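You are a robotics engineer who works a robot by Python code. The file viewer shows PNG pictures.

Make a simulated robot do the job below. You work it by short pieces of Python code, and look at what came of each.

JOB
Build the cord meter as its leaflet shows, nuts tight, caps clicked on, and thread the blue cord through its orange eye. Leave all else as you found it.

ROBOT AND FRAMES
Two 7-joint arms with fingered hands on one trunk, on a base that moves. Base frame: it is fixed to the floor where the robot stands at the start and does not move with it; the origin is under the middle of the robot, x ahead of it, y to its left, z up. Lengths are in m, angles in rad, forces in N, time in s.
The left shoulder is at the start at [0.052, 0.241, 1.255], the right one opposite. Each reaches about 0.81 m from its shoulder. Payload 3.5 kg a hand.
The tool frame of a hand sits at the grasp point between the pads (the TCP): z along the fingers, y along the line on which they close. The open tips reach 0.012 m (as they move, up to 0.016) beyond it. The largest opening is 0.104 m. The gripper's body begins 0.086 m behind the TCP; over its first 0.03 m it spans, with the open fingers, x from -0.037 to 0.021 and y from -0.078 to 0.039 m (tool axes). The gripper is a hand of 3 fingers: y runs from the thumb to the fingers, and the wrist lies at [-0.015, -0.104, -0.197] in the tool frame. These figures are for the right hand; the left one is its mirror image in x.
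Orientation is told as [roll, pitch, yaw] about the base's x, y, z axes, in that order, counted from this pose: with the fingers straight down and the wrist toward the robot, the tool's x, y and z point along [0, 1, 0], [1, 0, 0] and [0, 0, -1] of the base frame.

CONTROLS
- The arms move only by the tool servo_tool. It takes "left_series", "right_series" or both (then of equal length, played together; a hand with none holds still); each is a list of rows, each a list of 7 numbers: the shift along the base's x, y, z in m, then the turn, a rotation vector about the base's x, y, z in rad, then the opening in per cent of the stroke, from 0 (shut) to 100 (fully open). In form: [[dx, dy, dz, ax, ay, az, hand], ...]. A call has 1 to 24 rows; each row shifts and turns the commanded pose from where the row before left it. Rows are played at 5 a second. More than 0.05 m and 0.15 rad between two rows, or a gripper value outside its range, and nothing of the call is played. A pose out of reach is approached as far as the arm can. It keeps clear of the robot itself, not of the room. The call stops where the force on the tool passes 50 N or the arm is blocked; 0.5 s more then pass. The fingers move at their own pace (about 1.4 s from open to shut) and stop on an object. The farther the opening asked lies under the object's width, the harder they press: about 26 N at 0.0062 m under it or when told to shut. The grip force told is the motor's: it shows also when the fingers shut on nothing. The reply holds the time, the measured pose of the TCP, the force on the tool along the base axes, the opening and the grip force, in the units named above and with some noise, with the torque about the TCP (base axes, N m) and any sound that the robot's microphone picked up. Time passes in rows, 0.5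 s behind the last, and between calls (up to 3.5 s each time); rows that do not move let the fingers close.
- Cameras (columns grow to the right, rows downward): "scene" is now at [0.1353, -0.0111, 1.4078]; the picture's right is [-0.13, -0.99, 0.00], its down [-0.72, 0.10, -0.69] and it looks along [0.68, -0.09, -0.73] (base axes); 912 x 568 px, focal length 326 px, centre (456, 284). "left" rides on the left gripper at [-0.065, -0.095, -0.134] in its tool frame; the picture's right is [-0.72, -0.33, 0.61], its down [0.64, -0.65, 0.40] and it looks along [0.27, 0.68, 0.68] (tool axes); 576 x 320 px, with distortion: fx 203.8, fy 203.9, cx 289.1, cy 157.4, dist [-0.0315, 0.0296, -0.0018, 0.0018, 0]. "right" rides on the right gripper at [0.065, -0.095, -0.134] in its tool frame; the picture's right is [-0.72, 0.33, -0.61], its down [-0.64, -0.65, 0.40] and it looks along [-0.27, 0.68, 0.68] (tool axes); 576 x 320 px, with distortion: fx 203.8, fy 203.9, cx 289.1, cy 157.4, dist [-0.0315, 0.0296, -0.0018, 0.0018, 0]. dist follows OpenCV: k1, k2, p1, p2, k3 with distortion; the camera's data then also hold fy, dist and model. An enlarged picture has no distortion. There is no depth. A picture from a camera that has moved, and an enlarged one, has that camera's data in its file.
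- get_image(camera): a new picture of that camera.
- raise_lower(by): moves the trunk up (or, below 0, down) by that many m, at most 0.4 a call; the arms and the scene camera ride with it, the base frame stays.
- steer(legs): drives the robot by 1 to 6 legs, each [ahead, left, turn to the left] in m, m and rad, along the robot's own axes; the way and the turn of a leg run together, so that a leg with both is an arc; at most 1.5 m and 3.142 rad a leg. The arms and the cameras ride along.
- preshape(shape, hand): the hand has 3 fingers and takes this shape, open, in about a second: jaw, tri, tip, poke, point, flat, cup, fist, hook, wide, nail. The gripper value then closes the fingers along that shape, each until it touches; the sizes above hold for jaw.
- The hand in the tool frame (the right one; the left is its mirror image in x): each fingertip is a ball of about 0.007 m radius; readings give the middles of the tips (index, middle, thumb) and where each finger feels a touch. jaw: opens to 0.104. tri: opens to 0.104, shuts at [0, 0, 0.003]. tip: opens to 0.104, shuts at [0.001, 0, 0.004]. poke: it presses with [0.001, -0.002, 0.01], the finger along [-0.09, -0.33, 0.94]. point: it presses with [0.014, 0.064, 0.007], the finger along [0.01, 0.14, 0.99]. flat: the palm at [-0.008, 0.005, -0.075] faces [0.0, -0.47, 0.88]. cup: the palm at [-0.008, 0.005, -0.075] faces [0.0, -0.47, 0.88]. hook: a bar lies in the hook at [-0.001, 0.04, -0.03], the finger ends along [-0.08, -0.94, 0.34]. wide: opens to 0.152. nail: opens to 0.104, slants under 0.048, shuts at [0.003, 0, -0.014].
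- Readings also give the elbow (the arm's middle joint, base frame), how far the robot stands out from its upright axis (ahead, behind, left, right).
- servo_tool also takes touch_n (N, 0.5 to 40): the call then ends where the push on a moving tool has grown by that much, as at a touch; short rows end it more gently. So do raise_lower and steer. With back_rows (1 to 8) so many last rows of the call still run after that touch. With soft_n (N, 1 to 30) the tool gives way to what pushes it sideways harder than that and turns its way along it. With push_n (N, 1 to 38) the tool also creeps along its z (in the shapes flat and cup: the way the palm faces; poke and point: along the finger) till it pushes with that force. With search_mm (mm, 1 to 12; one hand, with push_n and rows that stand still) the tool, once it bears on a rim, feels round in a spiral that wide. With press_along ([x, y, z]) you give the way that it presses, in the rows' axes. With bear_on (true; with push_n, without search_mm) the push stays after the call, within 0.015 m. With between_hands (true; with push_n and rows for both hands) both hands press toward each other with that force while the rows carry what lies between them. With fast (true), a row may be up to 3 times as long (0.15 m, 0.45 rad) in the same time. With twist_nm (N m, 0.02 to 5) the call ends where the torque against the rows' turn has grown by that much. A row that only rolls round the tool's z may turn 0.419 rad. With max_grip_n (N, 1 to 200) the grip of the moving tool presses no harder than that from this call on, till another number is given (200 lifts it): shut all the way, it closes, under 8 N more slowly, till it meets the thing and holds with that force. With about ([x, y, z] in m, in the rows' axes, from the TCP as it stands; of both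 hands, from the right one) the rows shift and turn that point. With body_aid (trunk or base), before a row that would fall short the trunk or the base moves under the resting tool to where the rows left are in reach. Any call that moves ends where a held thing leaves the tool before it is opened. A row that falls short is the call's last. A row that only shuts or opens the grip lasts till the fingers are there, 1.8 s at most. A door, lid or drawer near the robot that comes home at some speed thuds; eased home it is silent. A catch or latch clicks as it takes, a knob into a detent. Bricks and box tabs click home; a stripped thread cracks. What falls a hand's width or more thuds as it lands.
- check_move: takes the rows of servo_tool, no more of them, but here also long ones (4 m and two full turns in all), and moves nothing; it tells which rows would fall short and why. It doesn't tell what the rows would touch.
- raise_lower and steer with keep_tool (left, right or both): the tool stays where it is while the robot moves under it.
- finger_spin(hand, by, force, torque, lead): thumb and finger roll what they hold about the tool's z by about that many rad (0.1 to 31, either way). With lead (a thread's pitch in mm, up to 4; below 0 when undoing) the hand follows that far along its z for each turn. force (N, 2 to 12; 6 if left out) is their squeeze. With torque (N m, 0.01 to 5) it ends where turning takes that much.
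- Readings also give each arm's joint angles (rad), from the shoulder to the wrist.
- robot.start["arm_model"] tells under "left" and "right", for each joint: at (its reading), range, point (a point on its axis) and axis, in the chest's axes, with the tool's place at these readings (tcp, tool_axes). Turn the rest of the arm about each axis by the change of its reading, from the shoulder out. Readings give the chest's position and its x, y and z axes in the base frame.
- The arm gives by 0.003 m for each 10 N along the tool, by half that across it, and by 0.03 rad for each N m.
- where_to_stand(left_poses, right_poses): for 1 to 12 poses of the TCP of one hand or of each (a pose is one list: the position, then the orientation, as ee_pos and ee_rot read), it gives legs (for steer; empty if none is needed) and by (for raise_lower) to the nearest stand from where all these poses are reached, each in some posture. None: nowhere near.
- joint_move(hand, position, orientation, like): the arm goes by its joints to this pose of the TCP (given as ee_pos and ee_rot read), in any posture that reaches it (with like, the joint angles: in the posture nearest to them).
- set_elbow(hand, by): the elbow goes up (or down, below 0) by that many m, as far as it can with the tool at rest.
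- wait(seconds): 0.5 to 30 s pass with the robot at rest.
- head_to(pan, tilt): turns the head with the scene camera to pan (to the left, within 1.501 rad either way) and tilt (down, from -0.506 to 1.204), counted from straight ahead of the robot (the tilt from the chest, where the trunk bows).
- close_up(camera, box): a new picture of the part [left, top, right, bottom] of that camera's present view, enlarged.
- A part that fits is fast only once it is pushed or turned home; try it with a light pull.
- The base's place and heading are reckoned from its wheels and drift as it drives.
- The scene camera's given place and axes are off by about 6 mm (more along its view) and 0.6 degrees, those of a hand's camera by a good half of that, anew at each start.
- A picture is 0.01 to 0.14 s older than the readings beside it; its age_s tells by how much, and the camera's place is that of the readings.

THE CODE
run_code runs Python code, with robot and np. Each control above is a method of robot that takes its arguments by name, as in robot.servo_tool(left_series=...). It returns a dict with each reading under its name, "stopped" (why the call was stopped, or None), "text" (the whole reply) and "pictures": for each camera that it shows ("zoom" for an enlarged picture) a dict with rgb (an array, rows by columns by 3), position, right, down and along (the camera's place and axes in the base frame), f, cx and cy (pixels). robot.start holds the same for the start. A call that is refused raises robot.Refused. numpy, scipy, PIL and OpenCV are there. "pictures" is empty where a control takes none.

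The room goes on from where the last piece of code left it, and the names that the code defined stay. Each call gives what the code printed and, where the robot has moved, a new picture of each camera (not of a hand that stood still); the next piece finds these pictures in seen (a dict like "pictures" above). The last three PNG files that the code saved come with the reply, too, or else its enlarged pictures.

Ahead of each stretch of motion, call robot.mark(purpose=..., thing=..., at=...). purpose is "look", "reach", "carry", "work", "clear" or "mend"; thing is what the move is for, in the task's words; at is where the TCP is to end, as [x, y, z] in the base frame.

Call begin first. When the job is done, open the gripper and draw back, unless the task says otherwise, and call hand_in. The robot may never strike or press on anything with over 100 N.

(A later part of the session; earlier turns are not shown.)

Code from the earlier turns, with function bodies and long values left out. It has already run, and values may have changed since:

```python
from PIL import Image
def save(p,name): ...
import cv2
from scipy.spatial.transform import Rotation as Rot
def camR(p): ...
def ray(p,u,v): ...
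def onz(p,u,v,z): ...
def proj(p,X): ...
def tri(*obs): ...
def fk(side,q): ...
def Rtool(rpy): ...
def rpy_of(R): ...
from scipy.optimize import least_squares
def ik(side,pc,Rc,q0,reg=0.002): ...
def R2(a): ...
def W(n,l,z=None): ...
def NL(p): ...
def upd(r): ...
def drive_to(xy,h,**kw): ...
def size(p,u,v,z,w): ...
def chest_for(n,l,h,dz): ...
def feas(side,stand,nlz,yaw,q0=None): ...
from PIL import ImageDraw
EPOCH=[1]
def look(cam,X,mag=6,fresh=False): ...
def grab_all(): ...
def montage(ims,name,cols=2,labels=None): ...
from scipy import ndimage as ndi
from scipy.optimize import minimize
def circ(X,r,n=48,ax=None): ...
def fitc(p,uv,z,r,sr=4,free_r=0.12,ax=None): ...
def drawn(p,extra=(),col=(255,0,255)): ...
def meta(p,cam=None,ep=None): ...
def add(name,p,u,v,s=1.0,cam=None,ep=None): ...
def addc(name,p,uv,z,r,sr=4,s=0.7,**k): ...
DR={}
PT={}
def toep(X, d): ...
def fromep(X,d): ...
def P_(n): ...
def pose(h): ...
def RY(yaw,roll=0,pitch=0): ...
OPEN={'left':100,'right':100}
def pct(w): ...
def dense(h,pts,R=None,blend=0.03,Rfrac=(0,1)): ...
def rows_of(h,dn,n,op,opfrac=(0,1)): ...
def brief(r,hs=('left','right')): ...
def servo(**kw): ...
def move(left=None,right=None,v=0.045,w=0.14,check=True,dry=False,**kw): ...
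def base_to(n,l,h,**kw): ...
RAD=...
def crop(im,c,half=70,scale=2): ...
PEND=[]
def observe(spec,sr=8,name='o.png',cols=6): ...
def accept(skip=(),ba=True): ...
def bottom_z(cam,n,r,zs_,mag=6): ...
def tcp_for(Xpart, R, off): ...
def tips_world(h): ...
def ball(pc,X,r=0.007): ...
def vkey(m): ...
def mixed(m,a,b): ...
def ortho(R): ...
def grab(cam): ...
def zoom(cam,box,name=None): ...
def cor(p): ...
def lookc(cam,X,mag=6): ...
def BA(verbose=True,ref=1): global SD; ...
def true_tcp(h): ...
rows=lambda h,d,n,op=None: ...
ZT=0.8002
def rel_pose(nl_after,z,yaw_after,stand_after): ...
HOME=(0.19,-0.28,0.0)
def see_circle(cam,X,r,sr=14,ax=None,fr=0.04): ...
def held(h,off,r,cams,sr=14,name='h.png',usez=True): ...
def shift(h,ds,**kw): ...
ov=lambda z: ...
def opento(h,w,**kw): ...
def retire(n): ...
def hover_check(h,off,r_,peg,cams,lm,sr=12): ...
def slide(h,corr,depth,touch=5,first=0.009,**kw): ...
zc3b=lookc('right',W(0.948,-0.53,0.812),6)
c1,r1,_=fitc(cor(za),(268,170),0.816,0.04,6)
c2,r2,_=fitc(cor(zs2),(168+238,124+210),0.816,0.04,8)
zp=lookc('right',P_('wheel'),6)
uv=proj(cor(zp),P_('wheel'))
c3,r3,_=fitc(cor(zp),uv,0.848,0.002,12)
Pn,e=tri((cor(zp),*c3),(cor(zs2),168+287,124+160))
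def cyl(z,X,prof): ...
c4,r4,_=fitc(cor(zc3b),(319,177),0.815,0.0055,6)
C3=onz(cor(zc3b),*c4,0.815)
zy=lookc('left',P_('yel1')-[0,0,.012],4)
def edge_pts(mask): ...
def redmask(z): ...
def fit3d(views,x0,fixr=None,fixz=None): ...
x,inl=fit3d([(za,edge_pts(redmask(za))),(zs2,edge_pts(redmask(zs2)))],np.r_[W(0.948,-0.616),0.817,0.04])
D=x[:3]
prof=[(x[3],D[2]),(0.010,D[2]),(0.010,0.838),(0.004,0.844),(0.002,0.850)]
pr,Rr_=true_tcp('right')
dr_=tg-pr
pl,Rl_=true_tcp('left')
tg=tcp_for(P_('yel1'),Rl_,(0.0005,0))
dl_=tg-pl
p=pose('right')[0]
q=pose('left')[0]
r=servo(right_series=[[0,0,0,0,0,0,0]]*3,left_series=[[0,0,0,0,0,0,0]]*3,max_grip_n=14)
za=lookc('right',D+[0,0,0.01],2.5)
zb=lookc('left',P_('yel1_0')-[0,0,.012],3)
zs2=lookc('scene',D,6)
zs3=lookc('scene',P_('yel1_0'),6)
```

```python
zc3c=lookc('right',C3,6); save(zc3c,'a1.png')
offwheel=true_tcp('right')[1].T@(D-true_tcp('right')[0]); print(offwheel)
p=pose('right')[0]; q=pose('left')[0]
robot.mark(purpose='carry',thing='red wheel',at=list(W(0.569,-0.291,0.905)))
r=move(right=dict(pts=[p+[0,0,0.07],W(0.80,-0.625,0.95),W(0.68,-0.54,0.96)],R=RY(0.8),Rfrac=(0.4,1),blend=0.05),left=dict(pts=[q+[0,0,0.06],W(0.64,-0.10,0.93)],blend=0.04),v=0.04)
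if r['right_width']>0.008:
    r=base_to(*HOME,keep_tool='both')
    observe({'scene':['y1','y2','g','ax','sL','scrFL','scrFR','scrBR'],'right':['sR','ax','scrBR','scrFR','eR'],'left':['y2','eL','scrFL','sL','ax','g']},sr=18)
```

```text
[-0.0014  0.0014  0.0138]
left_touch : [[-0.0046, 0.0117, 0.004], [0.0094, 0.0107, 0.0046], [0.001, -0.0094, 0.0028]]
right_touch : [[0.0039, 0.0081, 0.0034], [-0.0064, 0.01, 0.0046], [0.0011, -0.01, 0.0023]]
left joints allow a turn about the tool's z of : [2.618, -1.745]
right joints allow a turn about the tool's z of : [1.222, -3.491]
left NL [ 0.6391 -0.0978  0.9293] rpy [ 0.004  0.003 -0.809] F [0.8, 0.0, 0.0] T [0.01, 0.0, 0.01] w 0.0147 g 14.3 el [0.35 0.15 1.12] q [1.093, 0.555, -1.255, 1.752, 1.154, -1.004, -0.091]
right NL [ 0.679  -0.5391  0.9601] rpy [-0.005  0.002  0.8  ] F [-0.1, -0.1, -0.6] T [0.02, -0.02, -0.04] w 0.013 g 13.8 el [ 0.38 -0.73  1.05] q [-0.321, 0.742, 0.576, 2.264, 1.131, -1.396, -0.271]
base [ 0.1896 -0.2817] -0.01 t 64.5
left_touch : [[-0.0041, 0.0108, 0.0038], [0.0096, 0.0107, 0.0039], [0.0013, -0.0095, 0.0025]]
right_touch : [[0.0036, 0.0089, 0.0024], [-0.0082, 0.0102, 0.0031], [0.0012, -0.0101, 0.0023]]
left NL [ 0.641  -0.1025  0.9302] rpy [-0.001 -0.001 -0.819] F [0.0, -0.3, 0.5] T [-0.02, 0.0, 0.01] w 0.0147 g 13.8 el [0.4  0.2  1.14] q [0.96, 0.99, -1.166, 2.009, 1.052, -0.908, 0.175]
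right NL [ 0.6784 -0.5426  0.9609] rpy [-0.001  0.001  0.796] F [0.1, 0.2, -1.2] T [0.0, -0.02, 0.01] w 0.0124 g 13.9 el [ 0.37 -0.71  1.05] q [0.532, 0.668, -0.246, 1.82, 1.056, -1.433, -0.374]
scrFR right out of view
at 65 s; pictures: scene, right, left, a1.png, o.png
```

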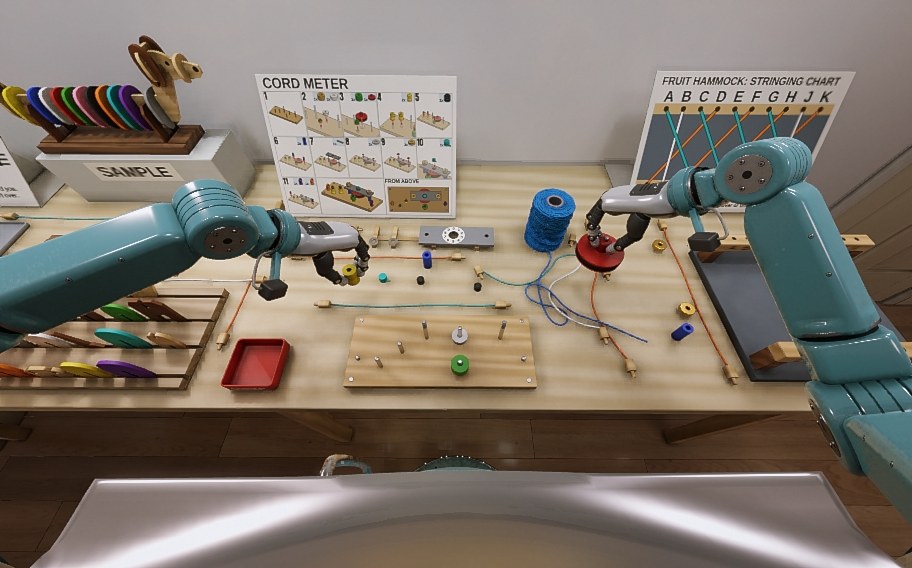

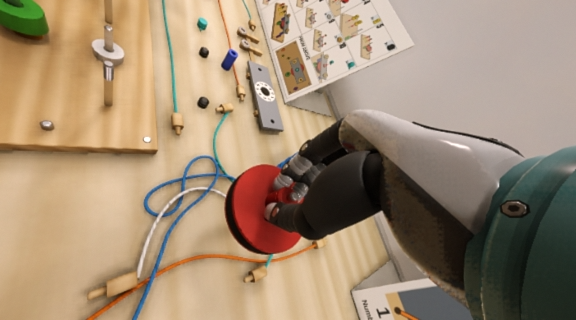

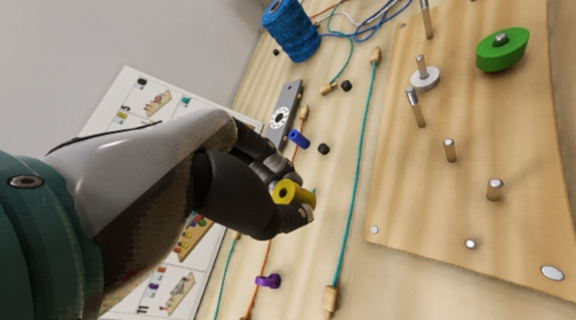

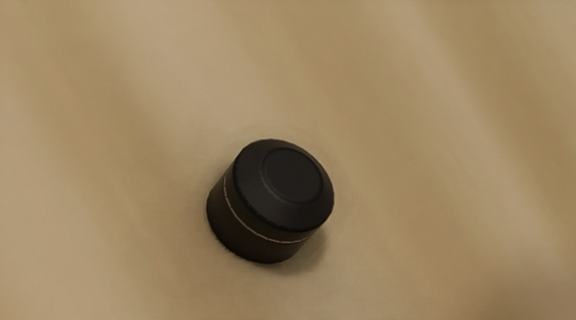

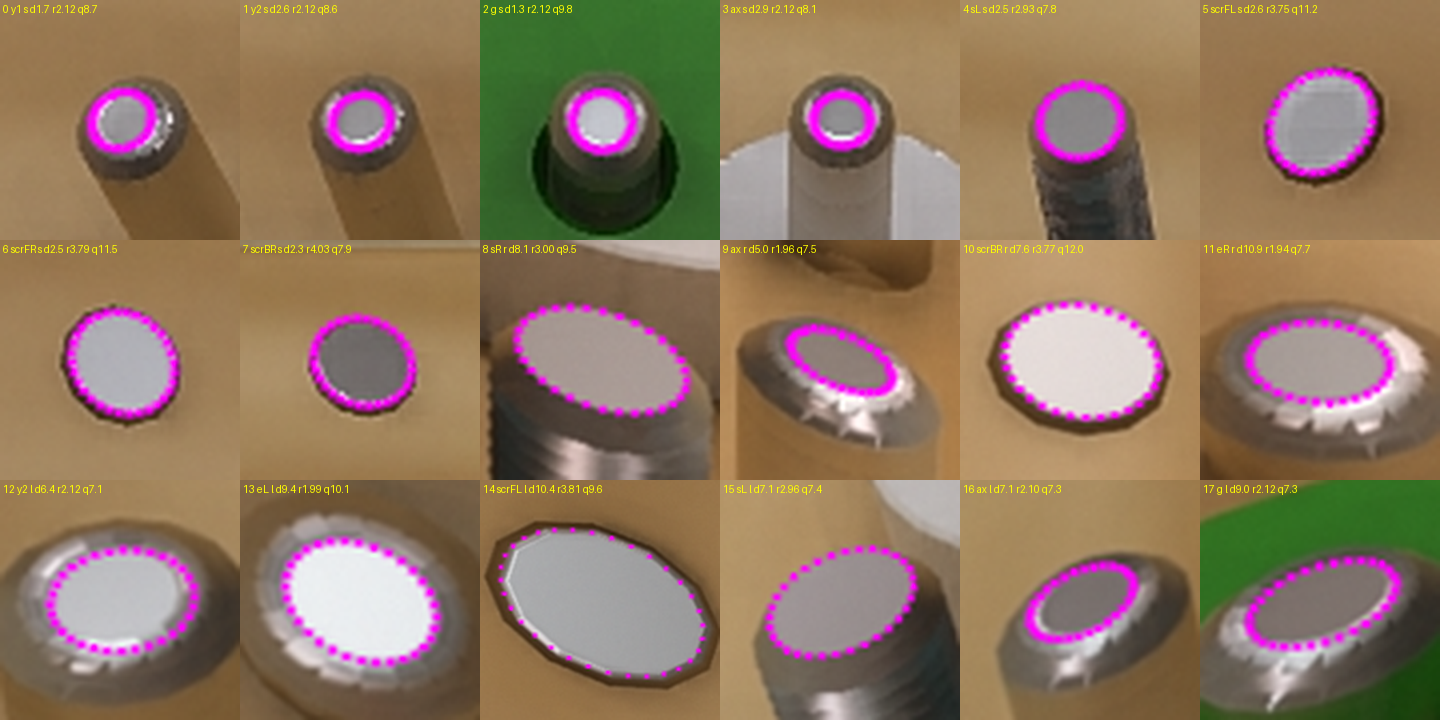

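```python
accept()
pr,Rr_=true_tcp('right'); Rn=RY(1.3); p=pose('right')[0]
tg=P_('ax')+[0,0,0.024]-Rn@offwheel; d=tg-pr
robot.mark(purpose='carry',thing='red wheel',at=list(p+d-[0,0,0.037]))
r=move(right=dict(pts=[p+[d[0],d[1],-0.018],p+d],R=Rn,Rfrac=(0,0.8),blend=0.025),v=0.04)
observe({'scene':['y1','y2','g','scrFL','scrFR'],'right':['g','y1','y2'],'left':['y2','eL','scrFL','sL','g']},sr=12)
pr,Rr_=true_tcp('right'); Dg=pr+Rr_@offwheel
zs2=lookc('scene',Dg,6); za=lookc('right',Dg,2.2); zb=lookc('left',Dg,2.2)
montage([drawn(zs2).crop((168,124,744,444)),za,zb],'a1.png',3)
```

```text
ep 5 [ 0.89 -3.47  0.02 -0.02 -0.01 -7.38] rms mm 0.17 worst [('ax', 'scene', 0.32), ('y1', 'scene', 0.3), ('y2', 'scene', 0.26)]
left_touch : [[-0.0044, 0.0107, 0.0042], [0.0092, 0.0119, 0.0042], [0.0006, -0.0101, 0.0031]]
right_touch : [[0.0041, 0.0077, 0.0033], [-0.0077, 0.0096, 0.004], [0.0011, -0.01, 0.0025]]
right joints allow a turn about the tool's z of : [1.396, -3.142]
right NL [ 0.5682 -0.292   0.897 ] rpy [-0.001 -0.003  1.298] F [0.0, 0.9, -0.4] T [-0.03, -0.01, 0.0] w 0.0125 g 13.7 el [ 0.38 -0.6   1.  ] q [0.511, 0.305, -0.752, 1.951, 0.798, -1.405, -0.36]
at 67 s; pictures: scene, right, o.png, a1.png
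```

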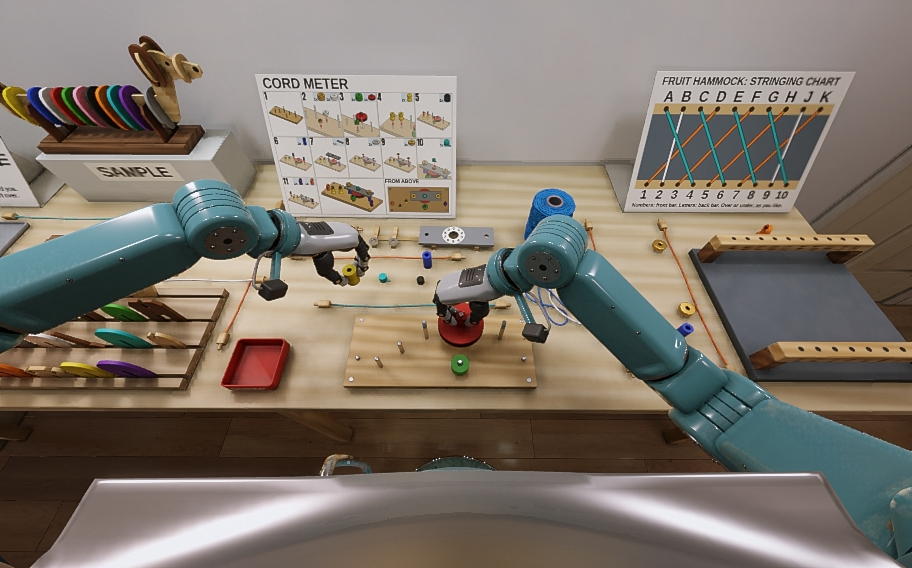

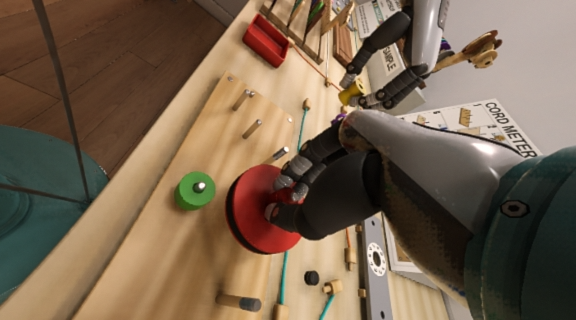

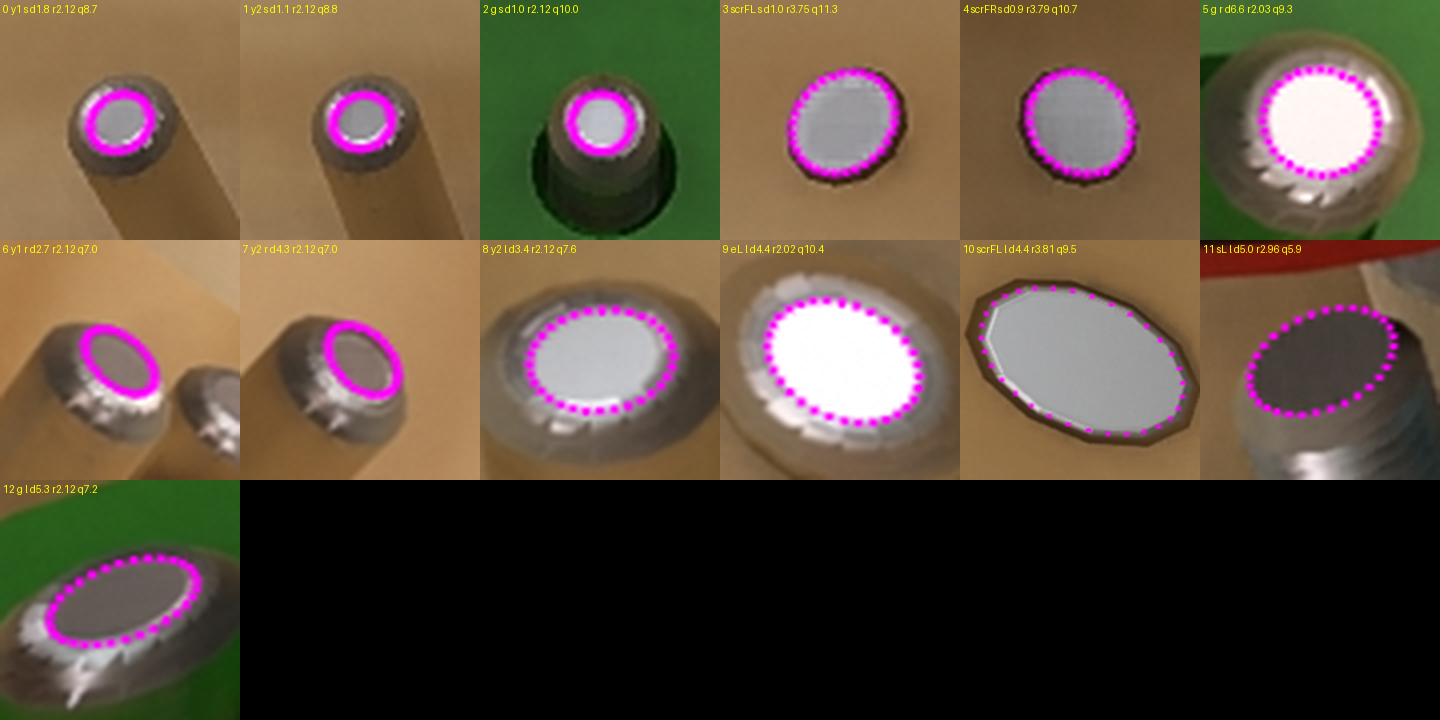

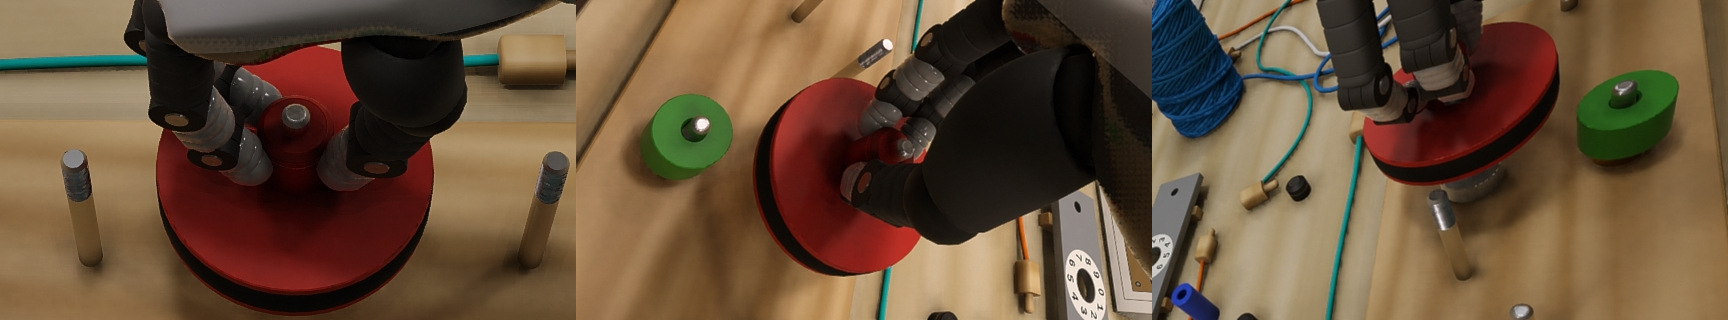

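```python
accept()
def gradimg(z,s=1.0):
    if ('g',s) not in z: z[('g',s)]=ndi.gaussian_filter(np.asarray(z['rgb']).astype(float),(s,s,0))
    return z[('g',s)]
def model_curves(zc,X,tilt,prof):
    Rm=Rot.from_rotvec([tilt[0],tilt[1],0]).as_matrix(); d=Rm.T@(zc['position']-X); a0=np.arctan2(d[1],d[0]); out=[]
    for r_,dz,kind in prof:
        if kind=='side':
            for s in(-1,1):
                a=a0+s*np.arccos(min(1,r_/np.hypot(d[0],d[1]))); zz=np.linspace(dz[0],dz[1],12)
                out.append(proj(zc,X+np.c_[np.full(12,r_*np.cos(a)),np.full(12,r_*np.sin(a)),zz]@Rm.T))
            continue
        a={'full':np.linspace(0,2*np.pi,60),'near':a0+np.linspace(-1.35,1.35,30),'far':a0+np.pi+np.linspace(-1.5,1.5,30)}[kind]
        out.append(proj(zc,X+np.c_[r_*np.cos(a),r_*np.sin(a),np.full(len(a),dz)]@Rm.T))
    return out
def fitm(views,X0,prof,tilt=True,fixz=False,rng=0.002,name='m.png',half=None):
    zcs=[cor(z) for z in views]
    def score(x,s):
        X=X0+np.array([x[0],x[1],0 if fixz else x[2]])*1e-3; tl=x[3:5]*0.02 if tilt else (0,0); tot=0
        for z,zc in zip(views,zcs):
            img=gradimg(z,s); A=[];B=[]
            for E in model_curves(zc,X,tl,prof):
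                T=np.gradient(E,axis=0); N=np.c_[T[:,1],-T[:,0]]; N/=np.linalg.norm(N,axis=1)[:,None]+1e-9; A.append(E+N*s);B.append(E-N*s)
            A=np.vstack(A);B=np.vstack(B)
            dd=np.stack([ndi.map_coordinates(img[:,:,k],[A[:,1],A[:,0]],order=1,mode='nearest')-ndi.map_coordinates(img[:,:,k],[B[:,1],B[:,0]],order=1,mode='nearest') for k in range(3)],1)
            tot+=np.mean(np.sqrt(np.linalg.norm(dd,axis=1)+1))
        return -tot/len(views)
    g=np.arange(-rng,rng+1e-6,0.0007)*1e3
    cand=sorted(((score(np.array([i,j,k,0,0]),2.0),i,j,k) for i in g for j in g for k in([0] if fixz else[-1,0,1])))[:3]
    res=[]
    for c in cand:
        x=np.array(list(c[1:])+[0,0],float)
        for s,st_ in((2.0,0.5),(1.0,0.25)):
            o=minimize(score,x,args=(s,),method='Nelder-Mead',options=dict(initial_simplex=np.vstack([x,x+st_*np.eye(5)]),xatol=.02,fatol=1e-3,maxfev=300)); x=o.x
        res.append((o.fun,tuple(x)))
    q,x=min(res); x=np.array(x); X=X0+np.array([x[0],x[1],0 if fixz else x[2]])*1e-3; tl=x[3:5]*0.02 if tilt else np.zeros(2)
    tiles=[]
    for z,zc in zip(views,zcs):
        cs=model_curves(zc,X,tl,prof); allp=np.vstack(cs); c=(allp.max(0)+allp.min(0))/2; hf=int(max(40,0.65*(allp.max(0)-allp.min(0)).max()))
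        im=Image.fromarray(np.asarray(z['rgb']).astype(np.uint8)); x0,y0=int(c[0])-hf,int(c[1])-hf; k=480/(2*hf)
        im=im.crop((x0,y0,x0+2*hf,y0+2*hf)).resize((480,480),Image.LANCZOS); dr=ImageDraw.Draw(im)
        for u,v in allp: uu,vv=(u-x0+.5)*k,(v-y0+.5)*k; dr.ellipse((uu-1,vv-1,uu+1,vv+1),fill=(0,255,255))
        tiles.append(im)
    montage(tiles,name,3,[z['cam'] for z in views])
    up=Rot.from_rotvec([tl[0],tl[1],0]).apply([0,0,1])
    print('fit NL',NL(X),'axis NL',NL(up),'q',round(-q,2)); return X,up
Xw,up=fitm([zs2,za,zb],Dg,[(0.04,0,'far'),(0.04,-0.0025,'near'),(0.04,-0.0175,'near'),(0.04,-0.020,'near')])
print('err',NL(P_('ax')-(Xw-up*0.02)))
```

```text
ep 5 [ 1.1  -3.7   0.08 -0.02 -0.03 -7.36] rms mm 0.16 worst [('y1', 'scene', 0.32), ('ax', 'scene', 0.32), ('y2', 'scene', 0.27)]
fit NL [ 0.5711 -0.2938  0.8834] axis NL [ 0.0351 -0.0307  0.9989] q 5.57
err [-0.0003  0.0009 -0.0017]
at 67 s; pictures: m.png
```

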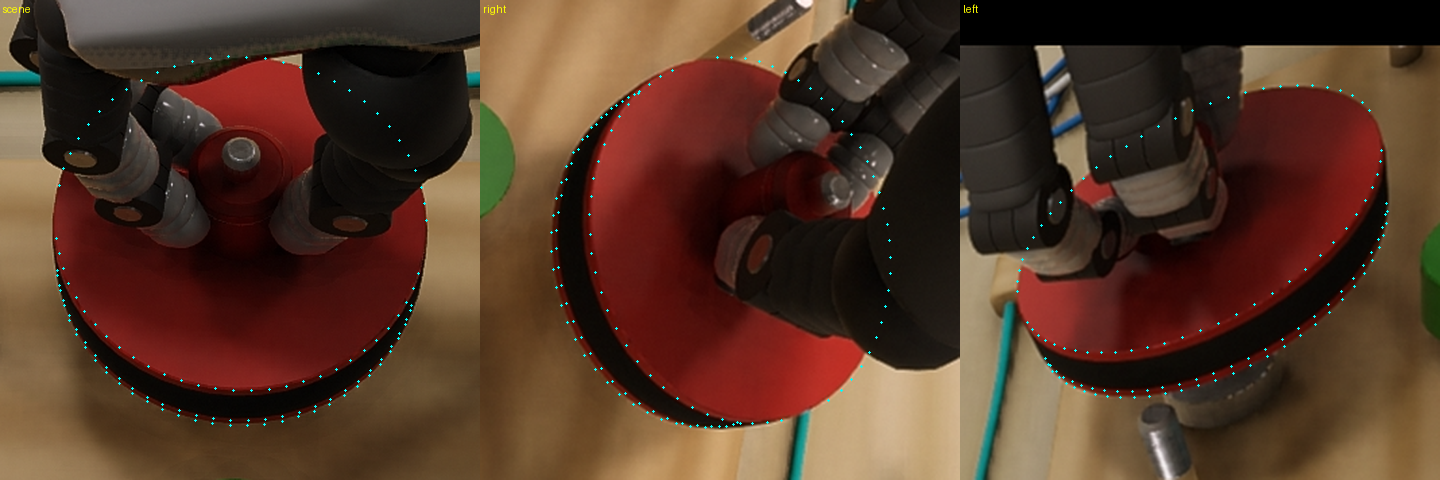

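```python
s1=see_circle('scene',Xw+up*0.029,0.002,8); s2=see_circle('right',Xw+up*0.029,0.002,14)
Pn,e=tri((s1[0],*s1[1]),(s2[0],*s2[1])); print('pin',NL(Pn),e); montage([s1[4],s2[4]],'a1.png')
for fl in (0.002,0.003):
  for tl in(True,False):
    fitm([zs2,za,zb],Xw,[(0.04,0,'far'),(0.04,-fl,'near'),(0.04,-0.02+fl,'near')],tilt=tl,rng=0.0014)
print(NL(P_('ax')))
```

```text
pin [ 0.5738 -0.294   0.9112] [0.0014, 0.0014]
fit NL [ 0.571  -0.2936  0.8822] axis NL [ 0.0351 -0.0039  0.9994] q 5.55
fit NL [ 0.5706 -0.2935  0.8825] axis NL [0. 0. 1.] q 5.5
fit NL [ 0.5708 -0.2935  0.8819] axis NL [0.0326 0.0022 0.9995] q 5.87
fit NL [ 0.5707 -0.2935  0.8822] axis NL [0. 0. 1.] q 5.63
[ 0.57   -0.2923  0.8617]
at 67 s; pictures: a1.png, m.png
```

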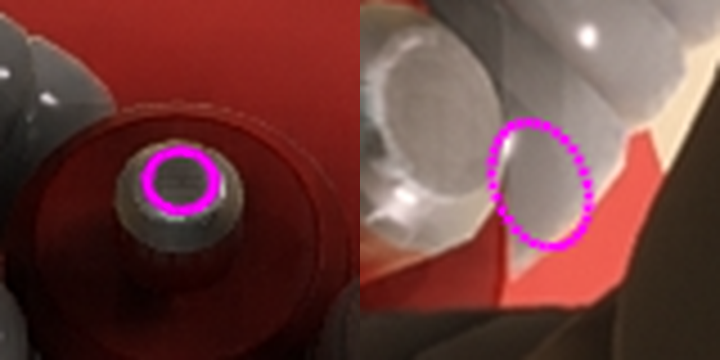

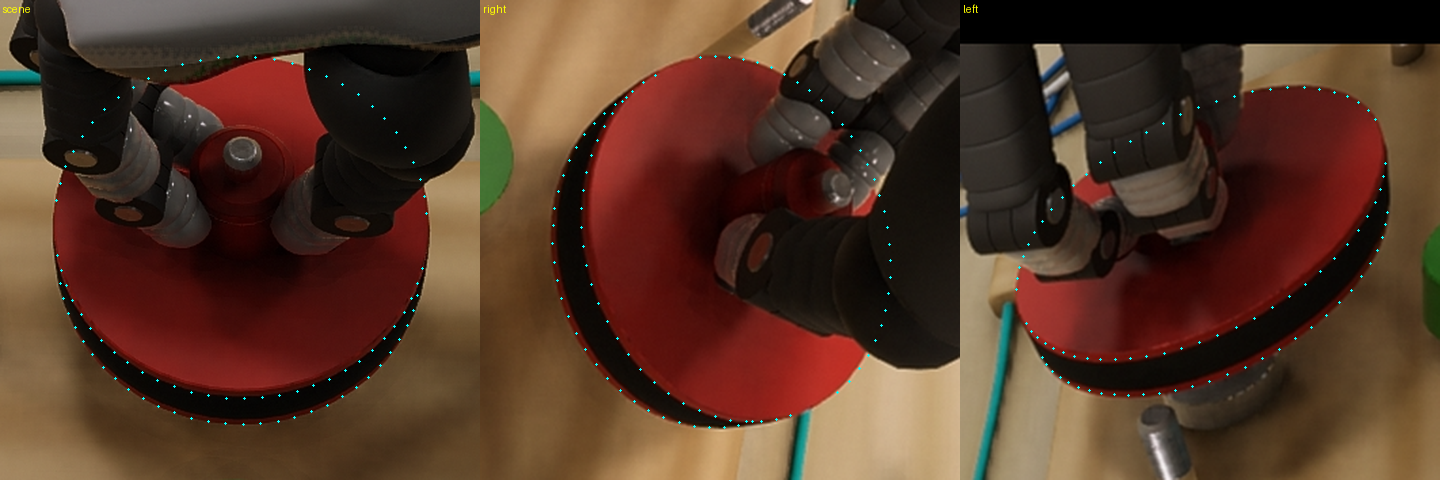

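```python
robot.mark(purpose='carry',thing='red wheel',at=list(pose('right')[0]+[0,0,-0.034]))
def slide(h,corr,depth,touch=5,first=0.009,z1=-0.0015,**kw):
    op=OPEN[h]; rr=[[corr[0],corr[1],z1,0,0,0,op]]
    k=max(1,int(round((first+z1)/0.003))); rr+=rows(h,[0,0,-(first+z1)],k)
    rest=depth-first-0.002
    if rest>0: rr+=rows(h,[0,0,-rest],int(np.ceil(rest/0.005)))
    rr+=rows(h,[0,0,-0.002],1)
    z0=pose(h)[0][2]; r=servo(**{h+'_series':rr},touch_n=touch,**kw); brief(r,[h]); print('went down',round(z0-pose(h)[0][2],4),'of',depth); return r
r=slide('right',W(-0.0003,0.0012),0.0345,z1=0)
```

```text
left_touch : [[-0.0053, 0.0101, 0.0042], [0.009, 0.0096, 0.0041], [0.0028, -0.0109, 0.0034]]
right_touch : [[0.0041, 0.0081, 0.0032], [-0.0081, 0.0097, 0.0042], [0.0016, -0.0101, 0.0023]]
right joints allow a turn about the tool's z of : [1.222, -3.142]
right NL [ 0.5677 -0.2909  0.8659] rpy [-0.001 -0.003  1.298] F [-0.1, -0.6, -1.5] T [0.02, 0.02, -0.03] w 0.0127 g 13.9 el [ 0.37 -0.59  0.99] q [0.469, 0.309, -0.775, 1.88, 0.773, -1.314, -0.415]
went down 0.0311 of 0.0345
at 69 s; pictures: scene, right
```

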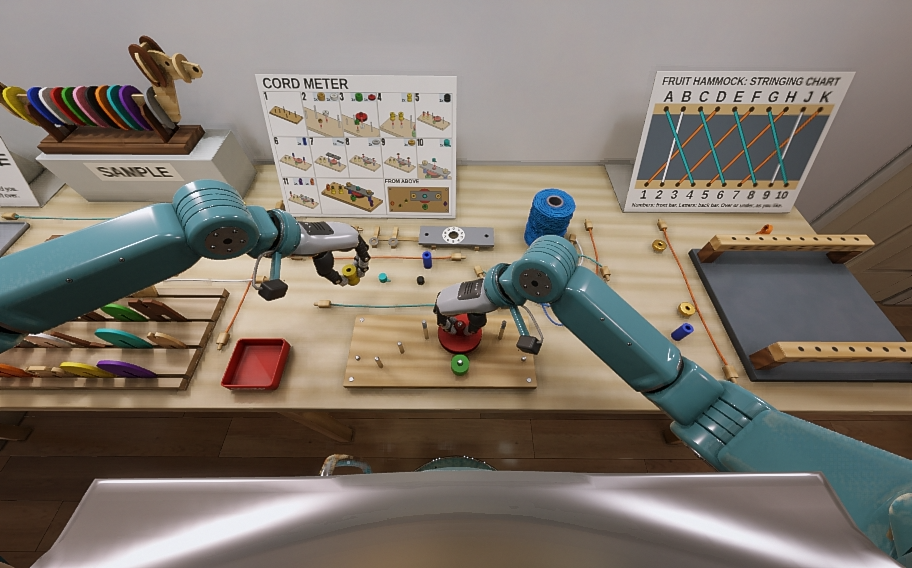

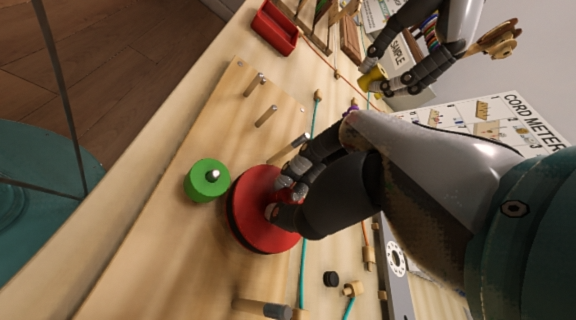

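```python
p=pose('right')[0]
robot.mark(purpose='clear',thing='red wheel',at=list(p+[0,0,0.04]))
r=servo(right_series=[[0,0,-0.0015,0,0,0,0],[0,0,0,0,0,0,pct(0.034)],[0,0,0.012,0,0,0,pct(0.034)],[0,0,0.028,0,0,0,pct(0.034)]])
grab('left'); Yy,offy=held('left',(0.002,0.001,-0.012),0.0119,['left','scene'],sr=14)
pl,Rl_=true_tcp('left'); Rn=RY(-1.75); q=pose('left')[0]; p=pose('right')[0]
d=P_('y1')+[0,0,0.032+0.004]-Rn@offy-pl
robot.mark(purpose='carry',thing='yellow roller',at=list(q+d-[0,0,0.044]))
r=move(left=dict(pts=[q+[d[0],d[1],-0.015],q+d],R=Rn,Rfrac=(0,0.8),blend=0.025),right=dict(pts=[p+[0,0,0.03],W(0.685,-0.345,0.93)],R=RY(1.3),blend=0.025),v=0.04)
observe({'scene':['g','scrFL','scrFR','eR','sR'],'left':['g','y2','sL','scrFR','sR']},sr=12)
```

```text
left on z: NL [ 0.6442 -0.103   0.9412] tool [ 0.002   0.0021 -0.012 ] r 0.01214
scene on z: NL [ 0.6437 -0.1022  0.9412] tool [ 0.0023  0.0012 -0.012 ] r 0.01207
tri NL [ 0.6428 -0.1028  0.9426] tool [ 0.0012  0.0009 -0.0134] [0.0, 0.0]
left_touch : [[-0.0051, 0.0101, 0.0035], [0.0096, 0.0096, 0.0043], [0.0016, -0.0104, 0.0024]]
left joints allow a turn about the tool's z of : [3.665, -2.618]
right joints allow a turn about the tool's z of : [2.269, -1.396]
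left NL [ 0.5161 -0.1477  0.8785] rpy [ 0.     0.003 -1.748] F [-0.5, 0.2, -0.3] T [-0.02, 0.0, -0.03] w 0.0151 g 9.4 el [0.4  0.18 1.13] q [0.904, 0.935, -1.304, 2.044, 1.484, -0.969, -0.827]
right NL [ 0.6846 -0.3468  0.93  ] rpy [ 0.    -0.004  1.301] F [-1.3, -0.2, -0.7] T [0.02, -0.01, -0.04] w 0.034 g 0.0 el [ 0.45 -0.59  1.04] q [0.775, 0.291, -0.62, 1.55, 1.025, -1.428, -0.625]
at 74 s; pictures: scene, right, left, h.png, o.png
```

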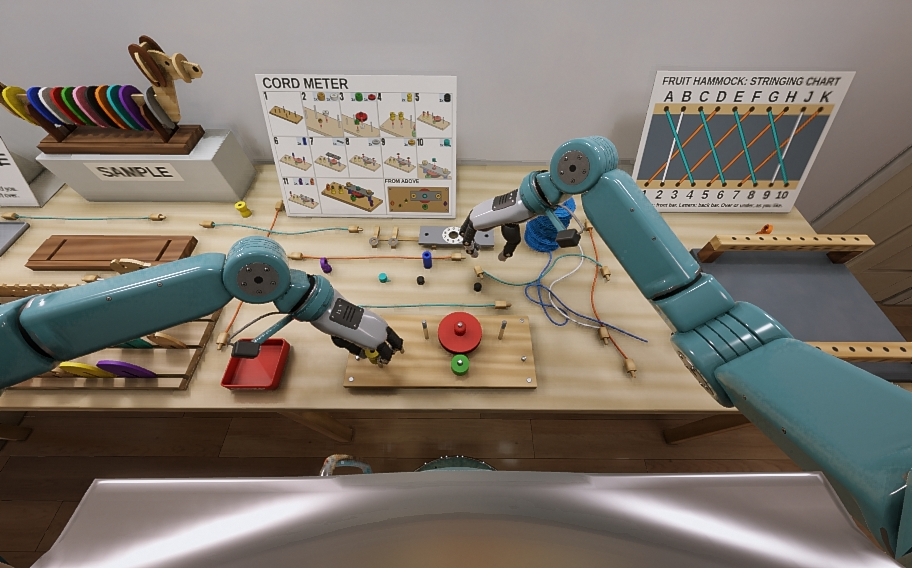

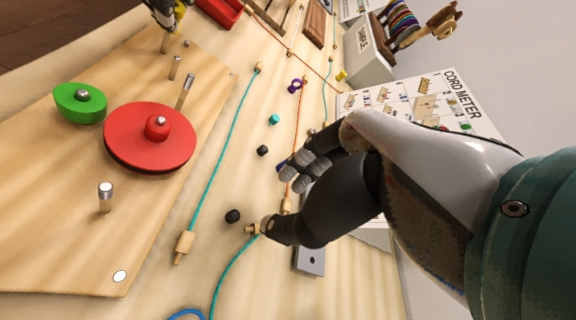

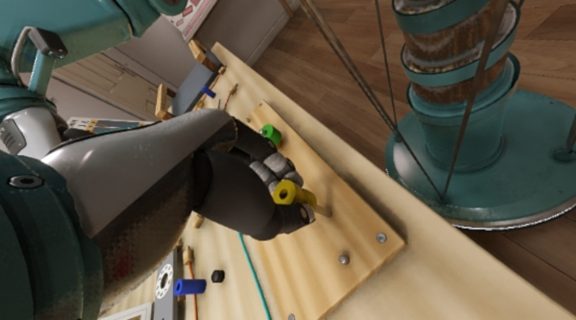

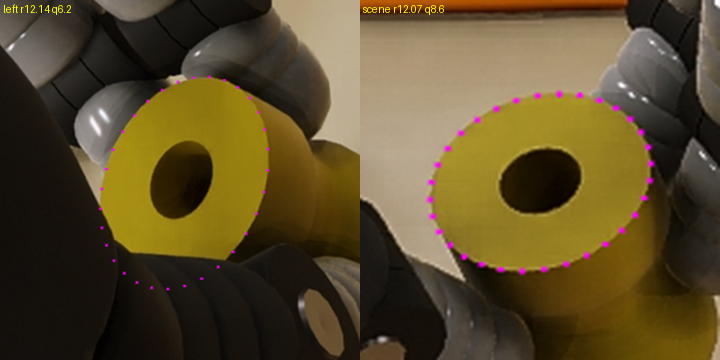

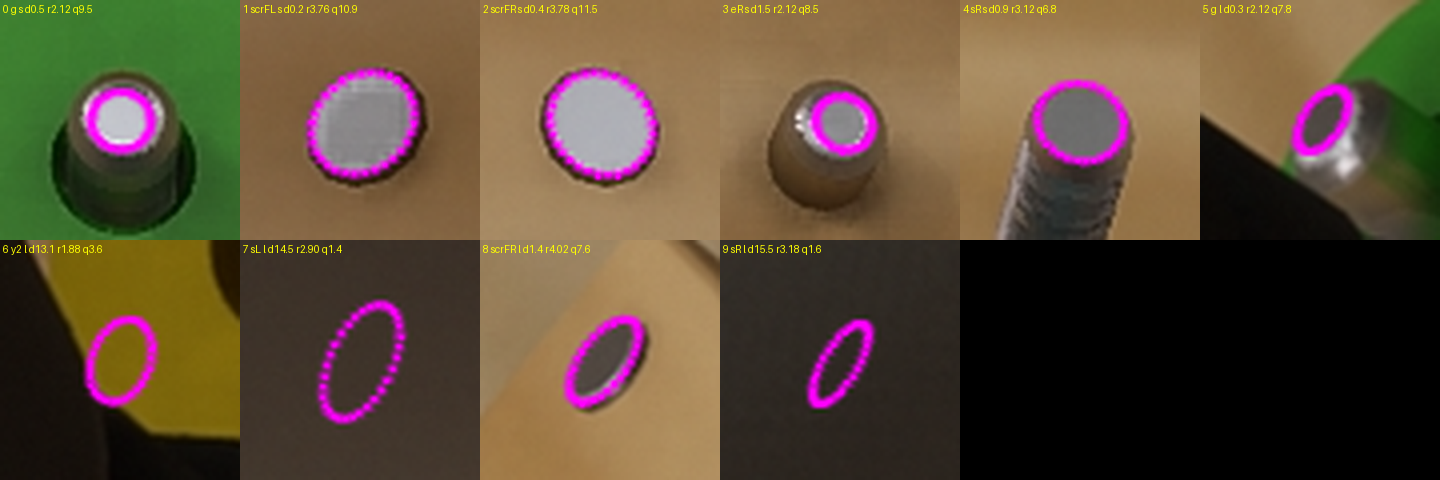

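```python
accept(skip=(6,7,9),ba=False)
_obs=observe
QS=[]
def observe(spec,sr=14,name='o.png',cols=8,qmin=5.8,auto=True):
    PEND.clear(); QS.clear(); tiles=[];lab=[]
    for cam,ns in spec.items():
        grab(cam)
        for n in ns:
            if n not in PT: continue
            X=P_(n); z=lookc(cam,X,6)
            if z is None: continue
            zc=cor(z); uv=proj(zc,X); rp=RAD[n]*z['f']/np.dot(X-zc['position'],zc['along'])
            if rp>110:
                z=lookc(cam,X,6*110/rp); zc=cor(z); uv=proj(zc,X); rp=RAD[n]*z['f']/np.dot(X-zc['position'],zc['along'])
            c,rr,q=fitc(zc,uv,X[2],RAD[n],sr if cam!='scene' else min(sr,12),free_r=0.06)
            k=len(PEND); PEND.append((n,meta(z),c[0],c[1],0.7)); QS.append(q)
            t=crop(drawn(zc),c,int(max(30,rp*1.9)),1).resize((150,150),Image.LANCZOS)
            tiles.append(t); lab.append(f'{k} {n} {cam[0]} d{np.linalg.norm(c-uv):.0f} q{q:.1f}'+(' X' if q<qmin else ''))
    if tiles: montage(tiles,name,cols,lab)
    if auto: accept(skip=[k for k,q in enumerate(QS) if q<qmin])
def meta(p,cam=None,ep=None):
    return {k:v for k,v in p.items() if k not in('rgb','ov') and isinstance(k,str)}
observe({'left':['eL','scrFL','scrBL','blue1'],'right':['sR','g','sL','y2','scrBR','eL']})
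pl,Rl_=true_tcp('left'); Yg_=pl+Rl_@offy
vs=[v for v in (lookc('left',Yg_-[0,0,.014],4),lookc('scene',Yg_-[0,0,.014],6),lookc('right',Yg_-[0,0,.025],4)) if v is not None]
YEL=[(0.012,0,'full'),(0.012,-0.032,'near'),(0.012,(-0.032,-0.025),'side'),(0.012,(-0.007,0),'side')]
Xy,up=fitm(vs,Yg_,YEL,rng=0.0014); print('err',NL(P_('y1')-(Xy-up*0.032)))
```

```text
ep 5 [ 1.09 -3.85  0.09  0.   -0.01 -7.6 ] rms mm 0.15 worst [('ax', 'scene', 0.32), ('y1', 'scene', 0.32), ('eR', 'scene', 0.31)]
fit NL [ 0.5171 -0.1487  0.8926] axis NL [-0.0047  0.0035  1.    ] q 4.24
err [-0.0001  0.0005 -0.0034]
at 74 s; pictures: o.png, m.png
```

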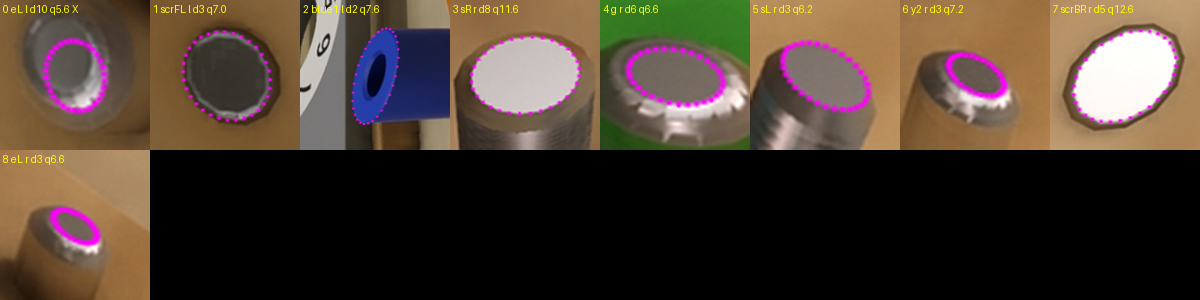

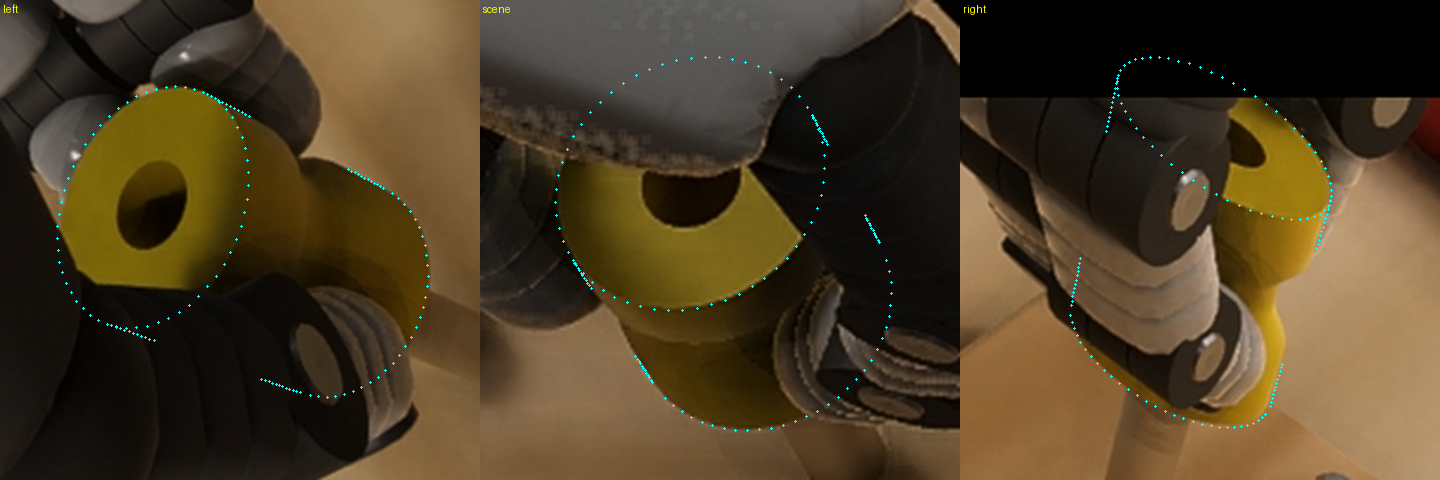

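```python
robot.mark(purpose='carry',thing='yellow roller',at=list(pose('left')[0]+[0,0,-0.044]))
r=slide('left',W(-0.0001,0.0005),0.044)
grab('scene')
zq=zoom('scene',[140,30,340,240],'a1.png')
```

```text
left_touch : [[-0.0033, 0.01, 0.0035], [0.0088, 0.01, 0.0044], [0.0015, -0.0105, 0.0032]]
left joints allow a turn about the tool's z of : [3.491, -2.793]
left NL [ 0.5167 -0.1453  0.8359] rpy [ 0.     0.003 -1.748] F [-0.1, 0.5, 0.7] T [-0.03, 0.02, 0.02] w 0.0151 g 9.5 el [0.4  0.18 1.11] q [0.853, 0.895, -1.358, 1.936, 1.461, -0.89, -0.913]
went down 0.0426 of 0.044
at 77 s; pictures: scene, left, a1.png
```

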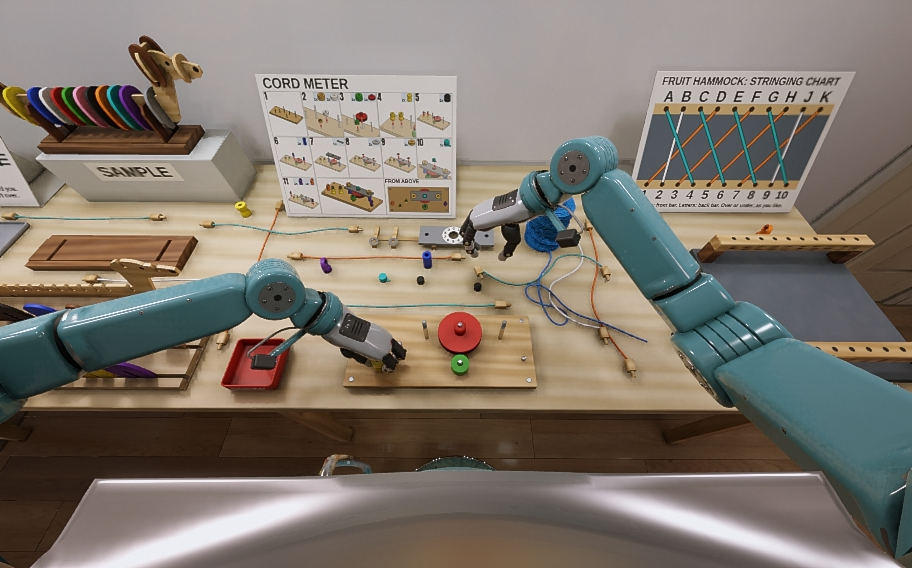

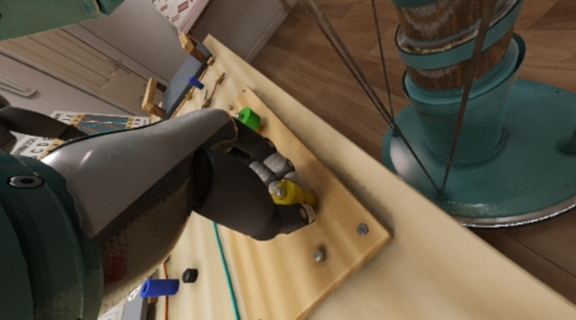

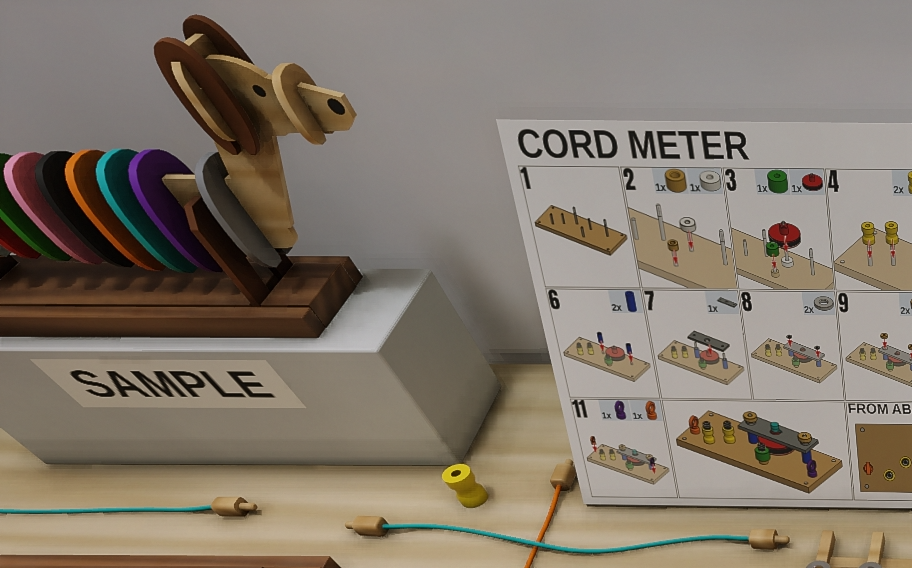

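```python
zqc=cor(zq)
bx=onz(zqc,460,463,ZT); print('box corner',NL(bx),'leaf left',NL(onz(zqc,586,505,0.803)),'yel2',NL(onz(zqc,457,472,0.8322)))
o,d=ray(zqc,378,352); t=np.dot(bx[:2]-o[:2],d[:2])/np.dot(d[:2],d[:2]); print('box top',NL(o+t*d))
o,d=ray(zqc,355,115); dn=NL(d); on=NL(o); print('snout',on+dn*(1.02-on[0])/dn[0])
PT['yel2']=fromep(onz(zqc,457,472,0.8322),DR[EPOCH[0]]); RAD['yel2']=0.0119
q=pose('left')[0]
robot.mark(purpose='clear',thing='yellow roller',at=list(q+[0,0,0.04]))
r=servo(left_series=[[0,0,0,0,0,0,pct(0.036)],[0,0,0.012,0,0,0,pct(0.036)],[0,0,0.028,0,0,0,pct(0.036)]])
robot.mark(purpose='reach',thing='second yellow roller',at=list(W(0.9,0.24,0.875)))
r=move(left=dict(pts=[W(0.53,-0.13,0.93),W(0.72,0.10,0.95)],R=RY(-0.45),op=pct(0.04),Rfrac=(0.1,1),blend=0.04))
YS=(0.22,-0.13,-0.4)
r=base_to(*YS,keep_tool='both')
observe({'scene':['y1','y2','g','sL','scrFL','scrBL','eL','yel2'],'right':['sR','g','sL','y2','scrBR'],'left':['plL','plC','blue1','teal']},sr=18)
```

```text
box corner [0.971  0.266  0.8002] leaf left [0.9102 0.1283 0.803 ] yel2 [0.9242 0.2354 0.8322]
box top [0.9704 0.2668 0.9244]
snout [1.02   0.2021 1.0857]
left joints allow a turn about the tool's z of : [1.396, -3.142]
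left NL [0.719  0.0995 0.95  ] rpy [ 0.     0.002 -0.455] F [-0.2, 0.1, -1.2] T [0.01, -0.02, 0.01] w 0.0399 g 0.0 el [0.37 0.23 1.19] q [1.038, 1.19, -1.117, 1.576, 1.435, -0.803, -0.136]
base [ 0.2237 -0.1251] -0.393 t 86.2
left NL [0.7204 0.1019 0.9498] rpy [ 0.001 -0.002 -0.453] F [0.0, -0.2, 0.4] T [-0.01, -0.01, -0.02] w 0.0399 g 0.1 el [0.48 0.36 1.27] q [0.806, 1.71, -1.227, 2.244, 0.75, -0.625, 0.941]
right NL [ 0.6859 -0.3422  0.9296] rpy [0.002 0.    1.308] F [0.0, -1.1, 0.2] T [0.0, -0.04, 0.02] w 0.034 g 0.0 el [ 0.4  -0.48  1.09] q [0.977, 0.12, -0.696, 1.138, 1.185, -1.508, -1.077]
ep 6 [ 0.8  -2.34  0.03  0.01 -0.01 -6.51] rms mm 0.12 worst [('g', 'scene', 0.3), ('scrFL', 'scene', 0.2), ('eL', 'scene', 0.18)]
at 86 s; pictures: scene, left, o.png
```

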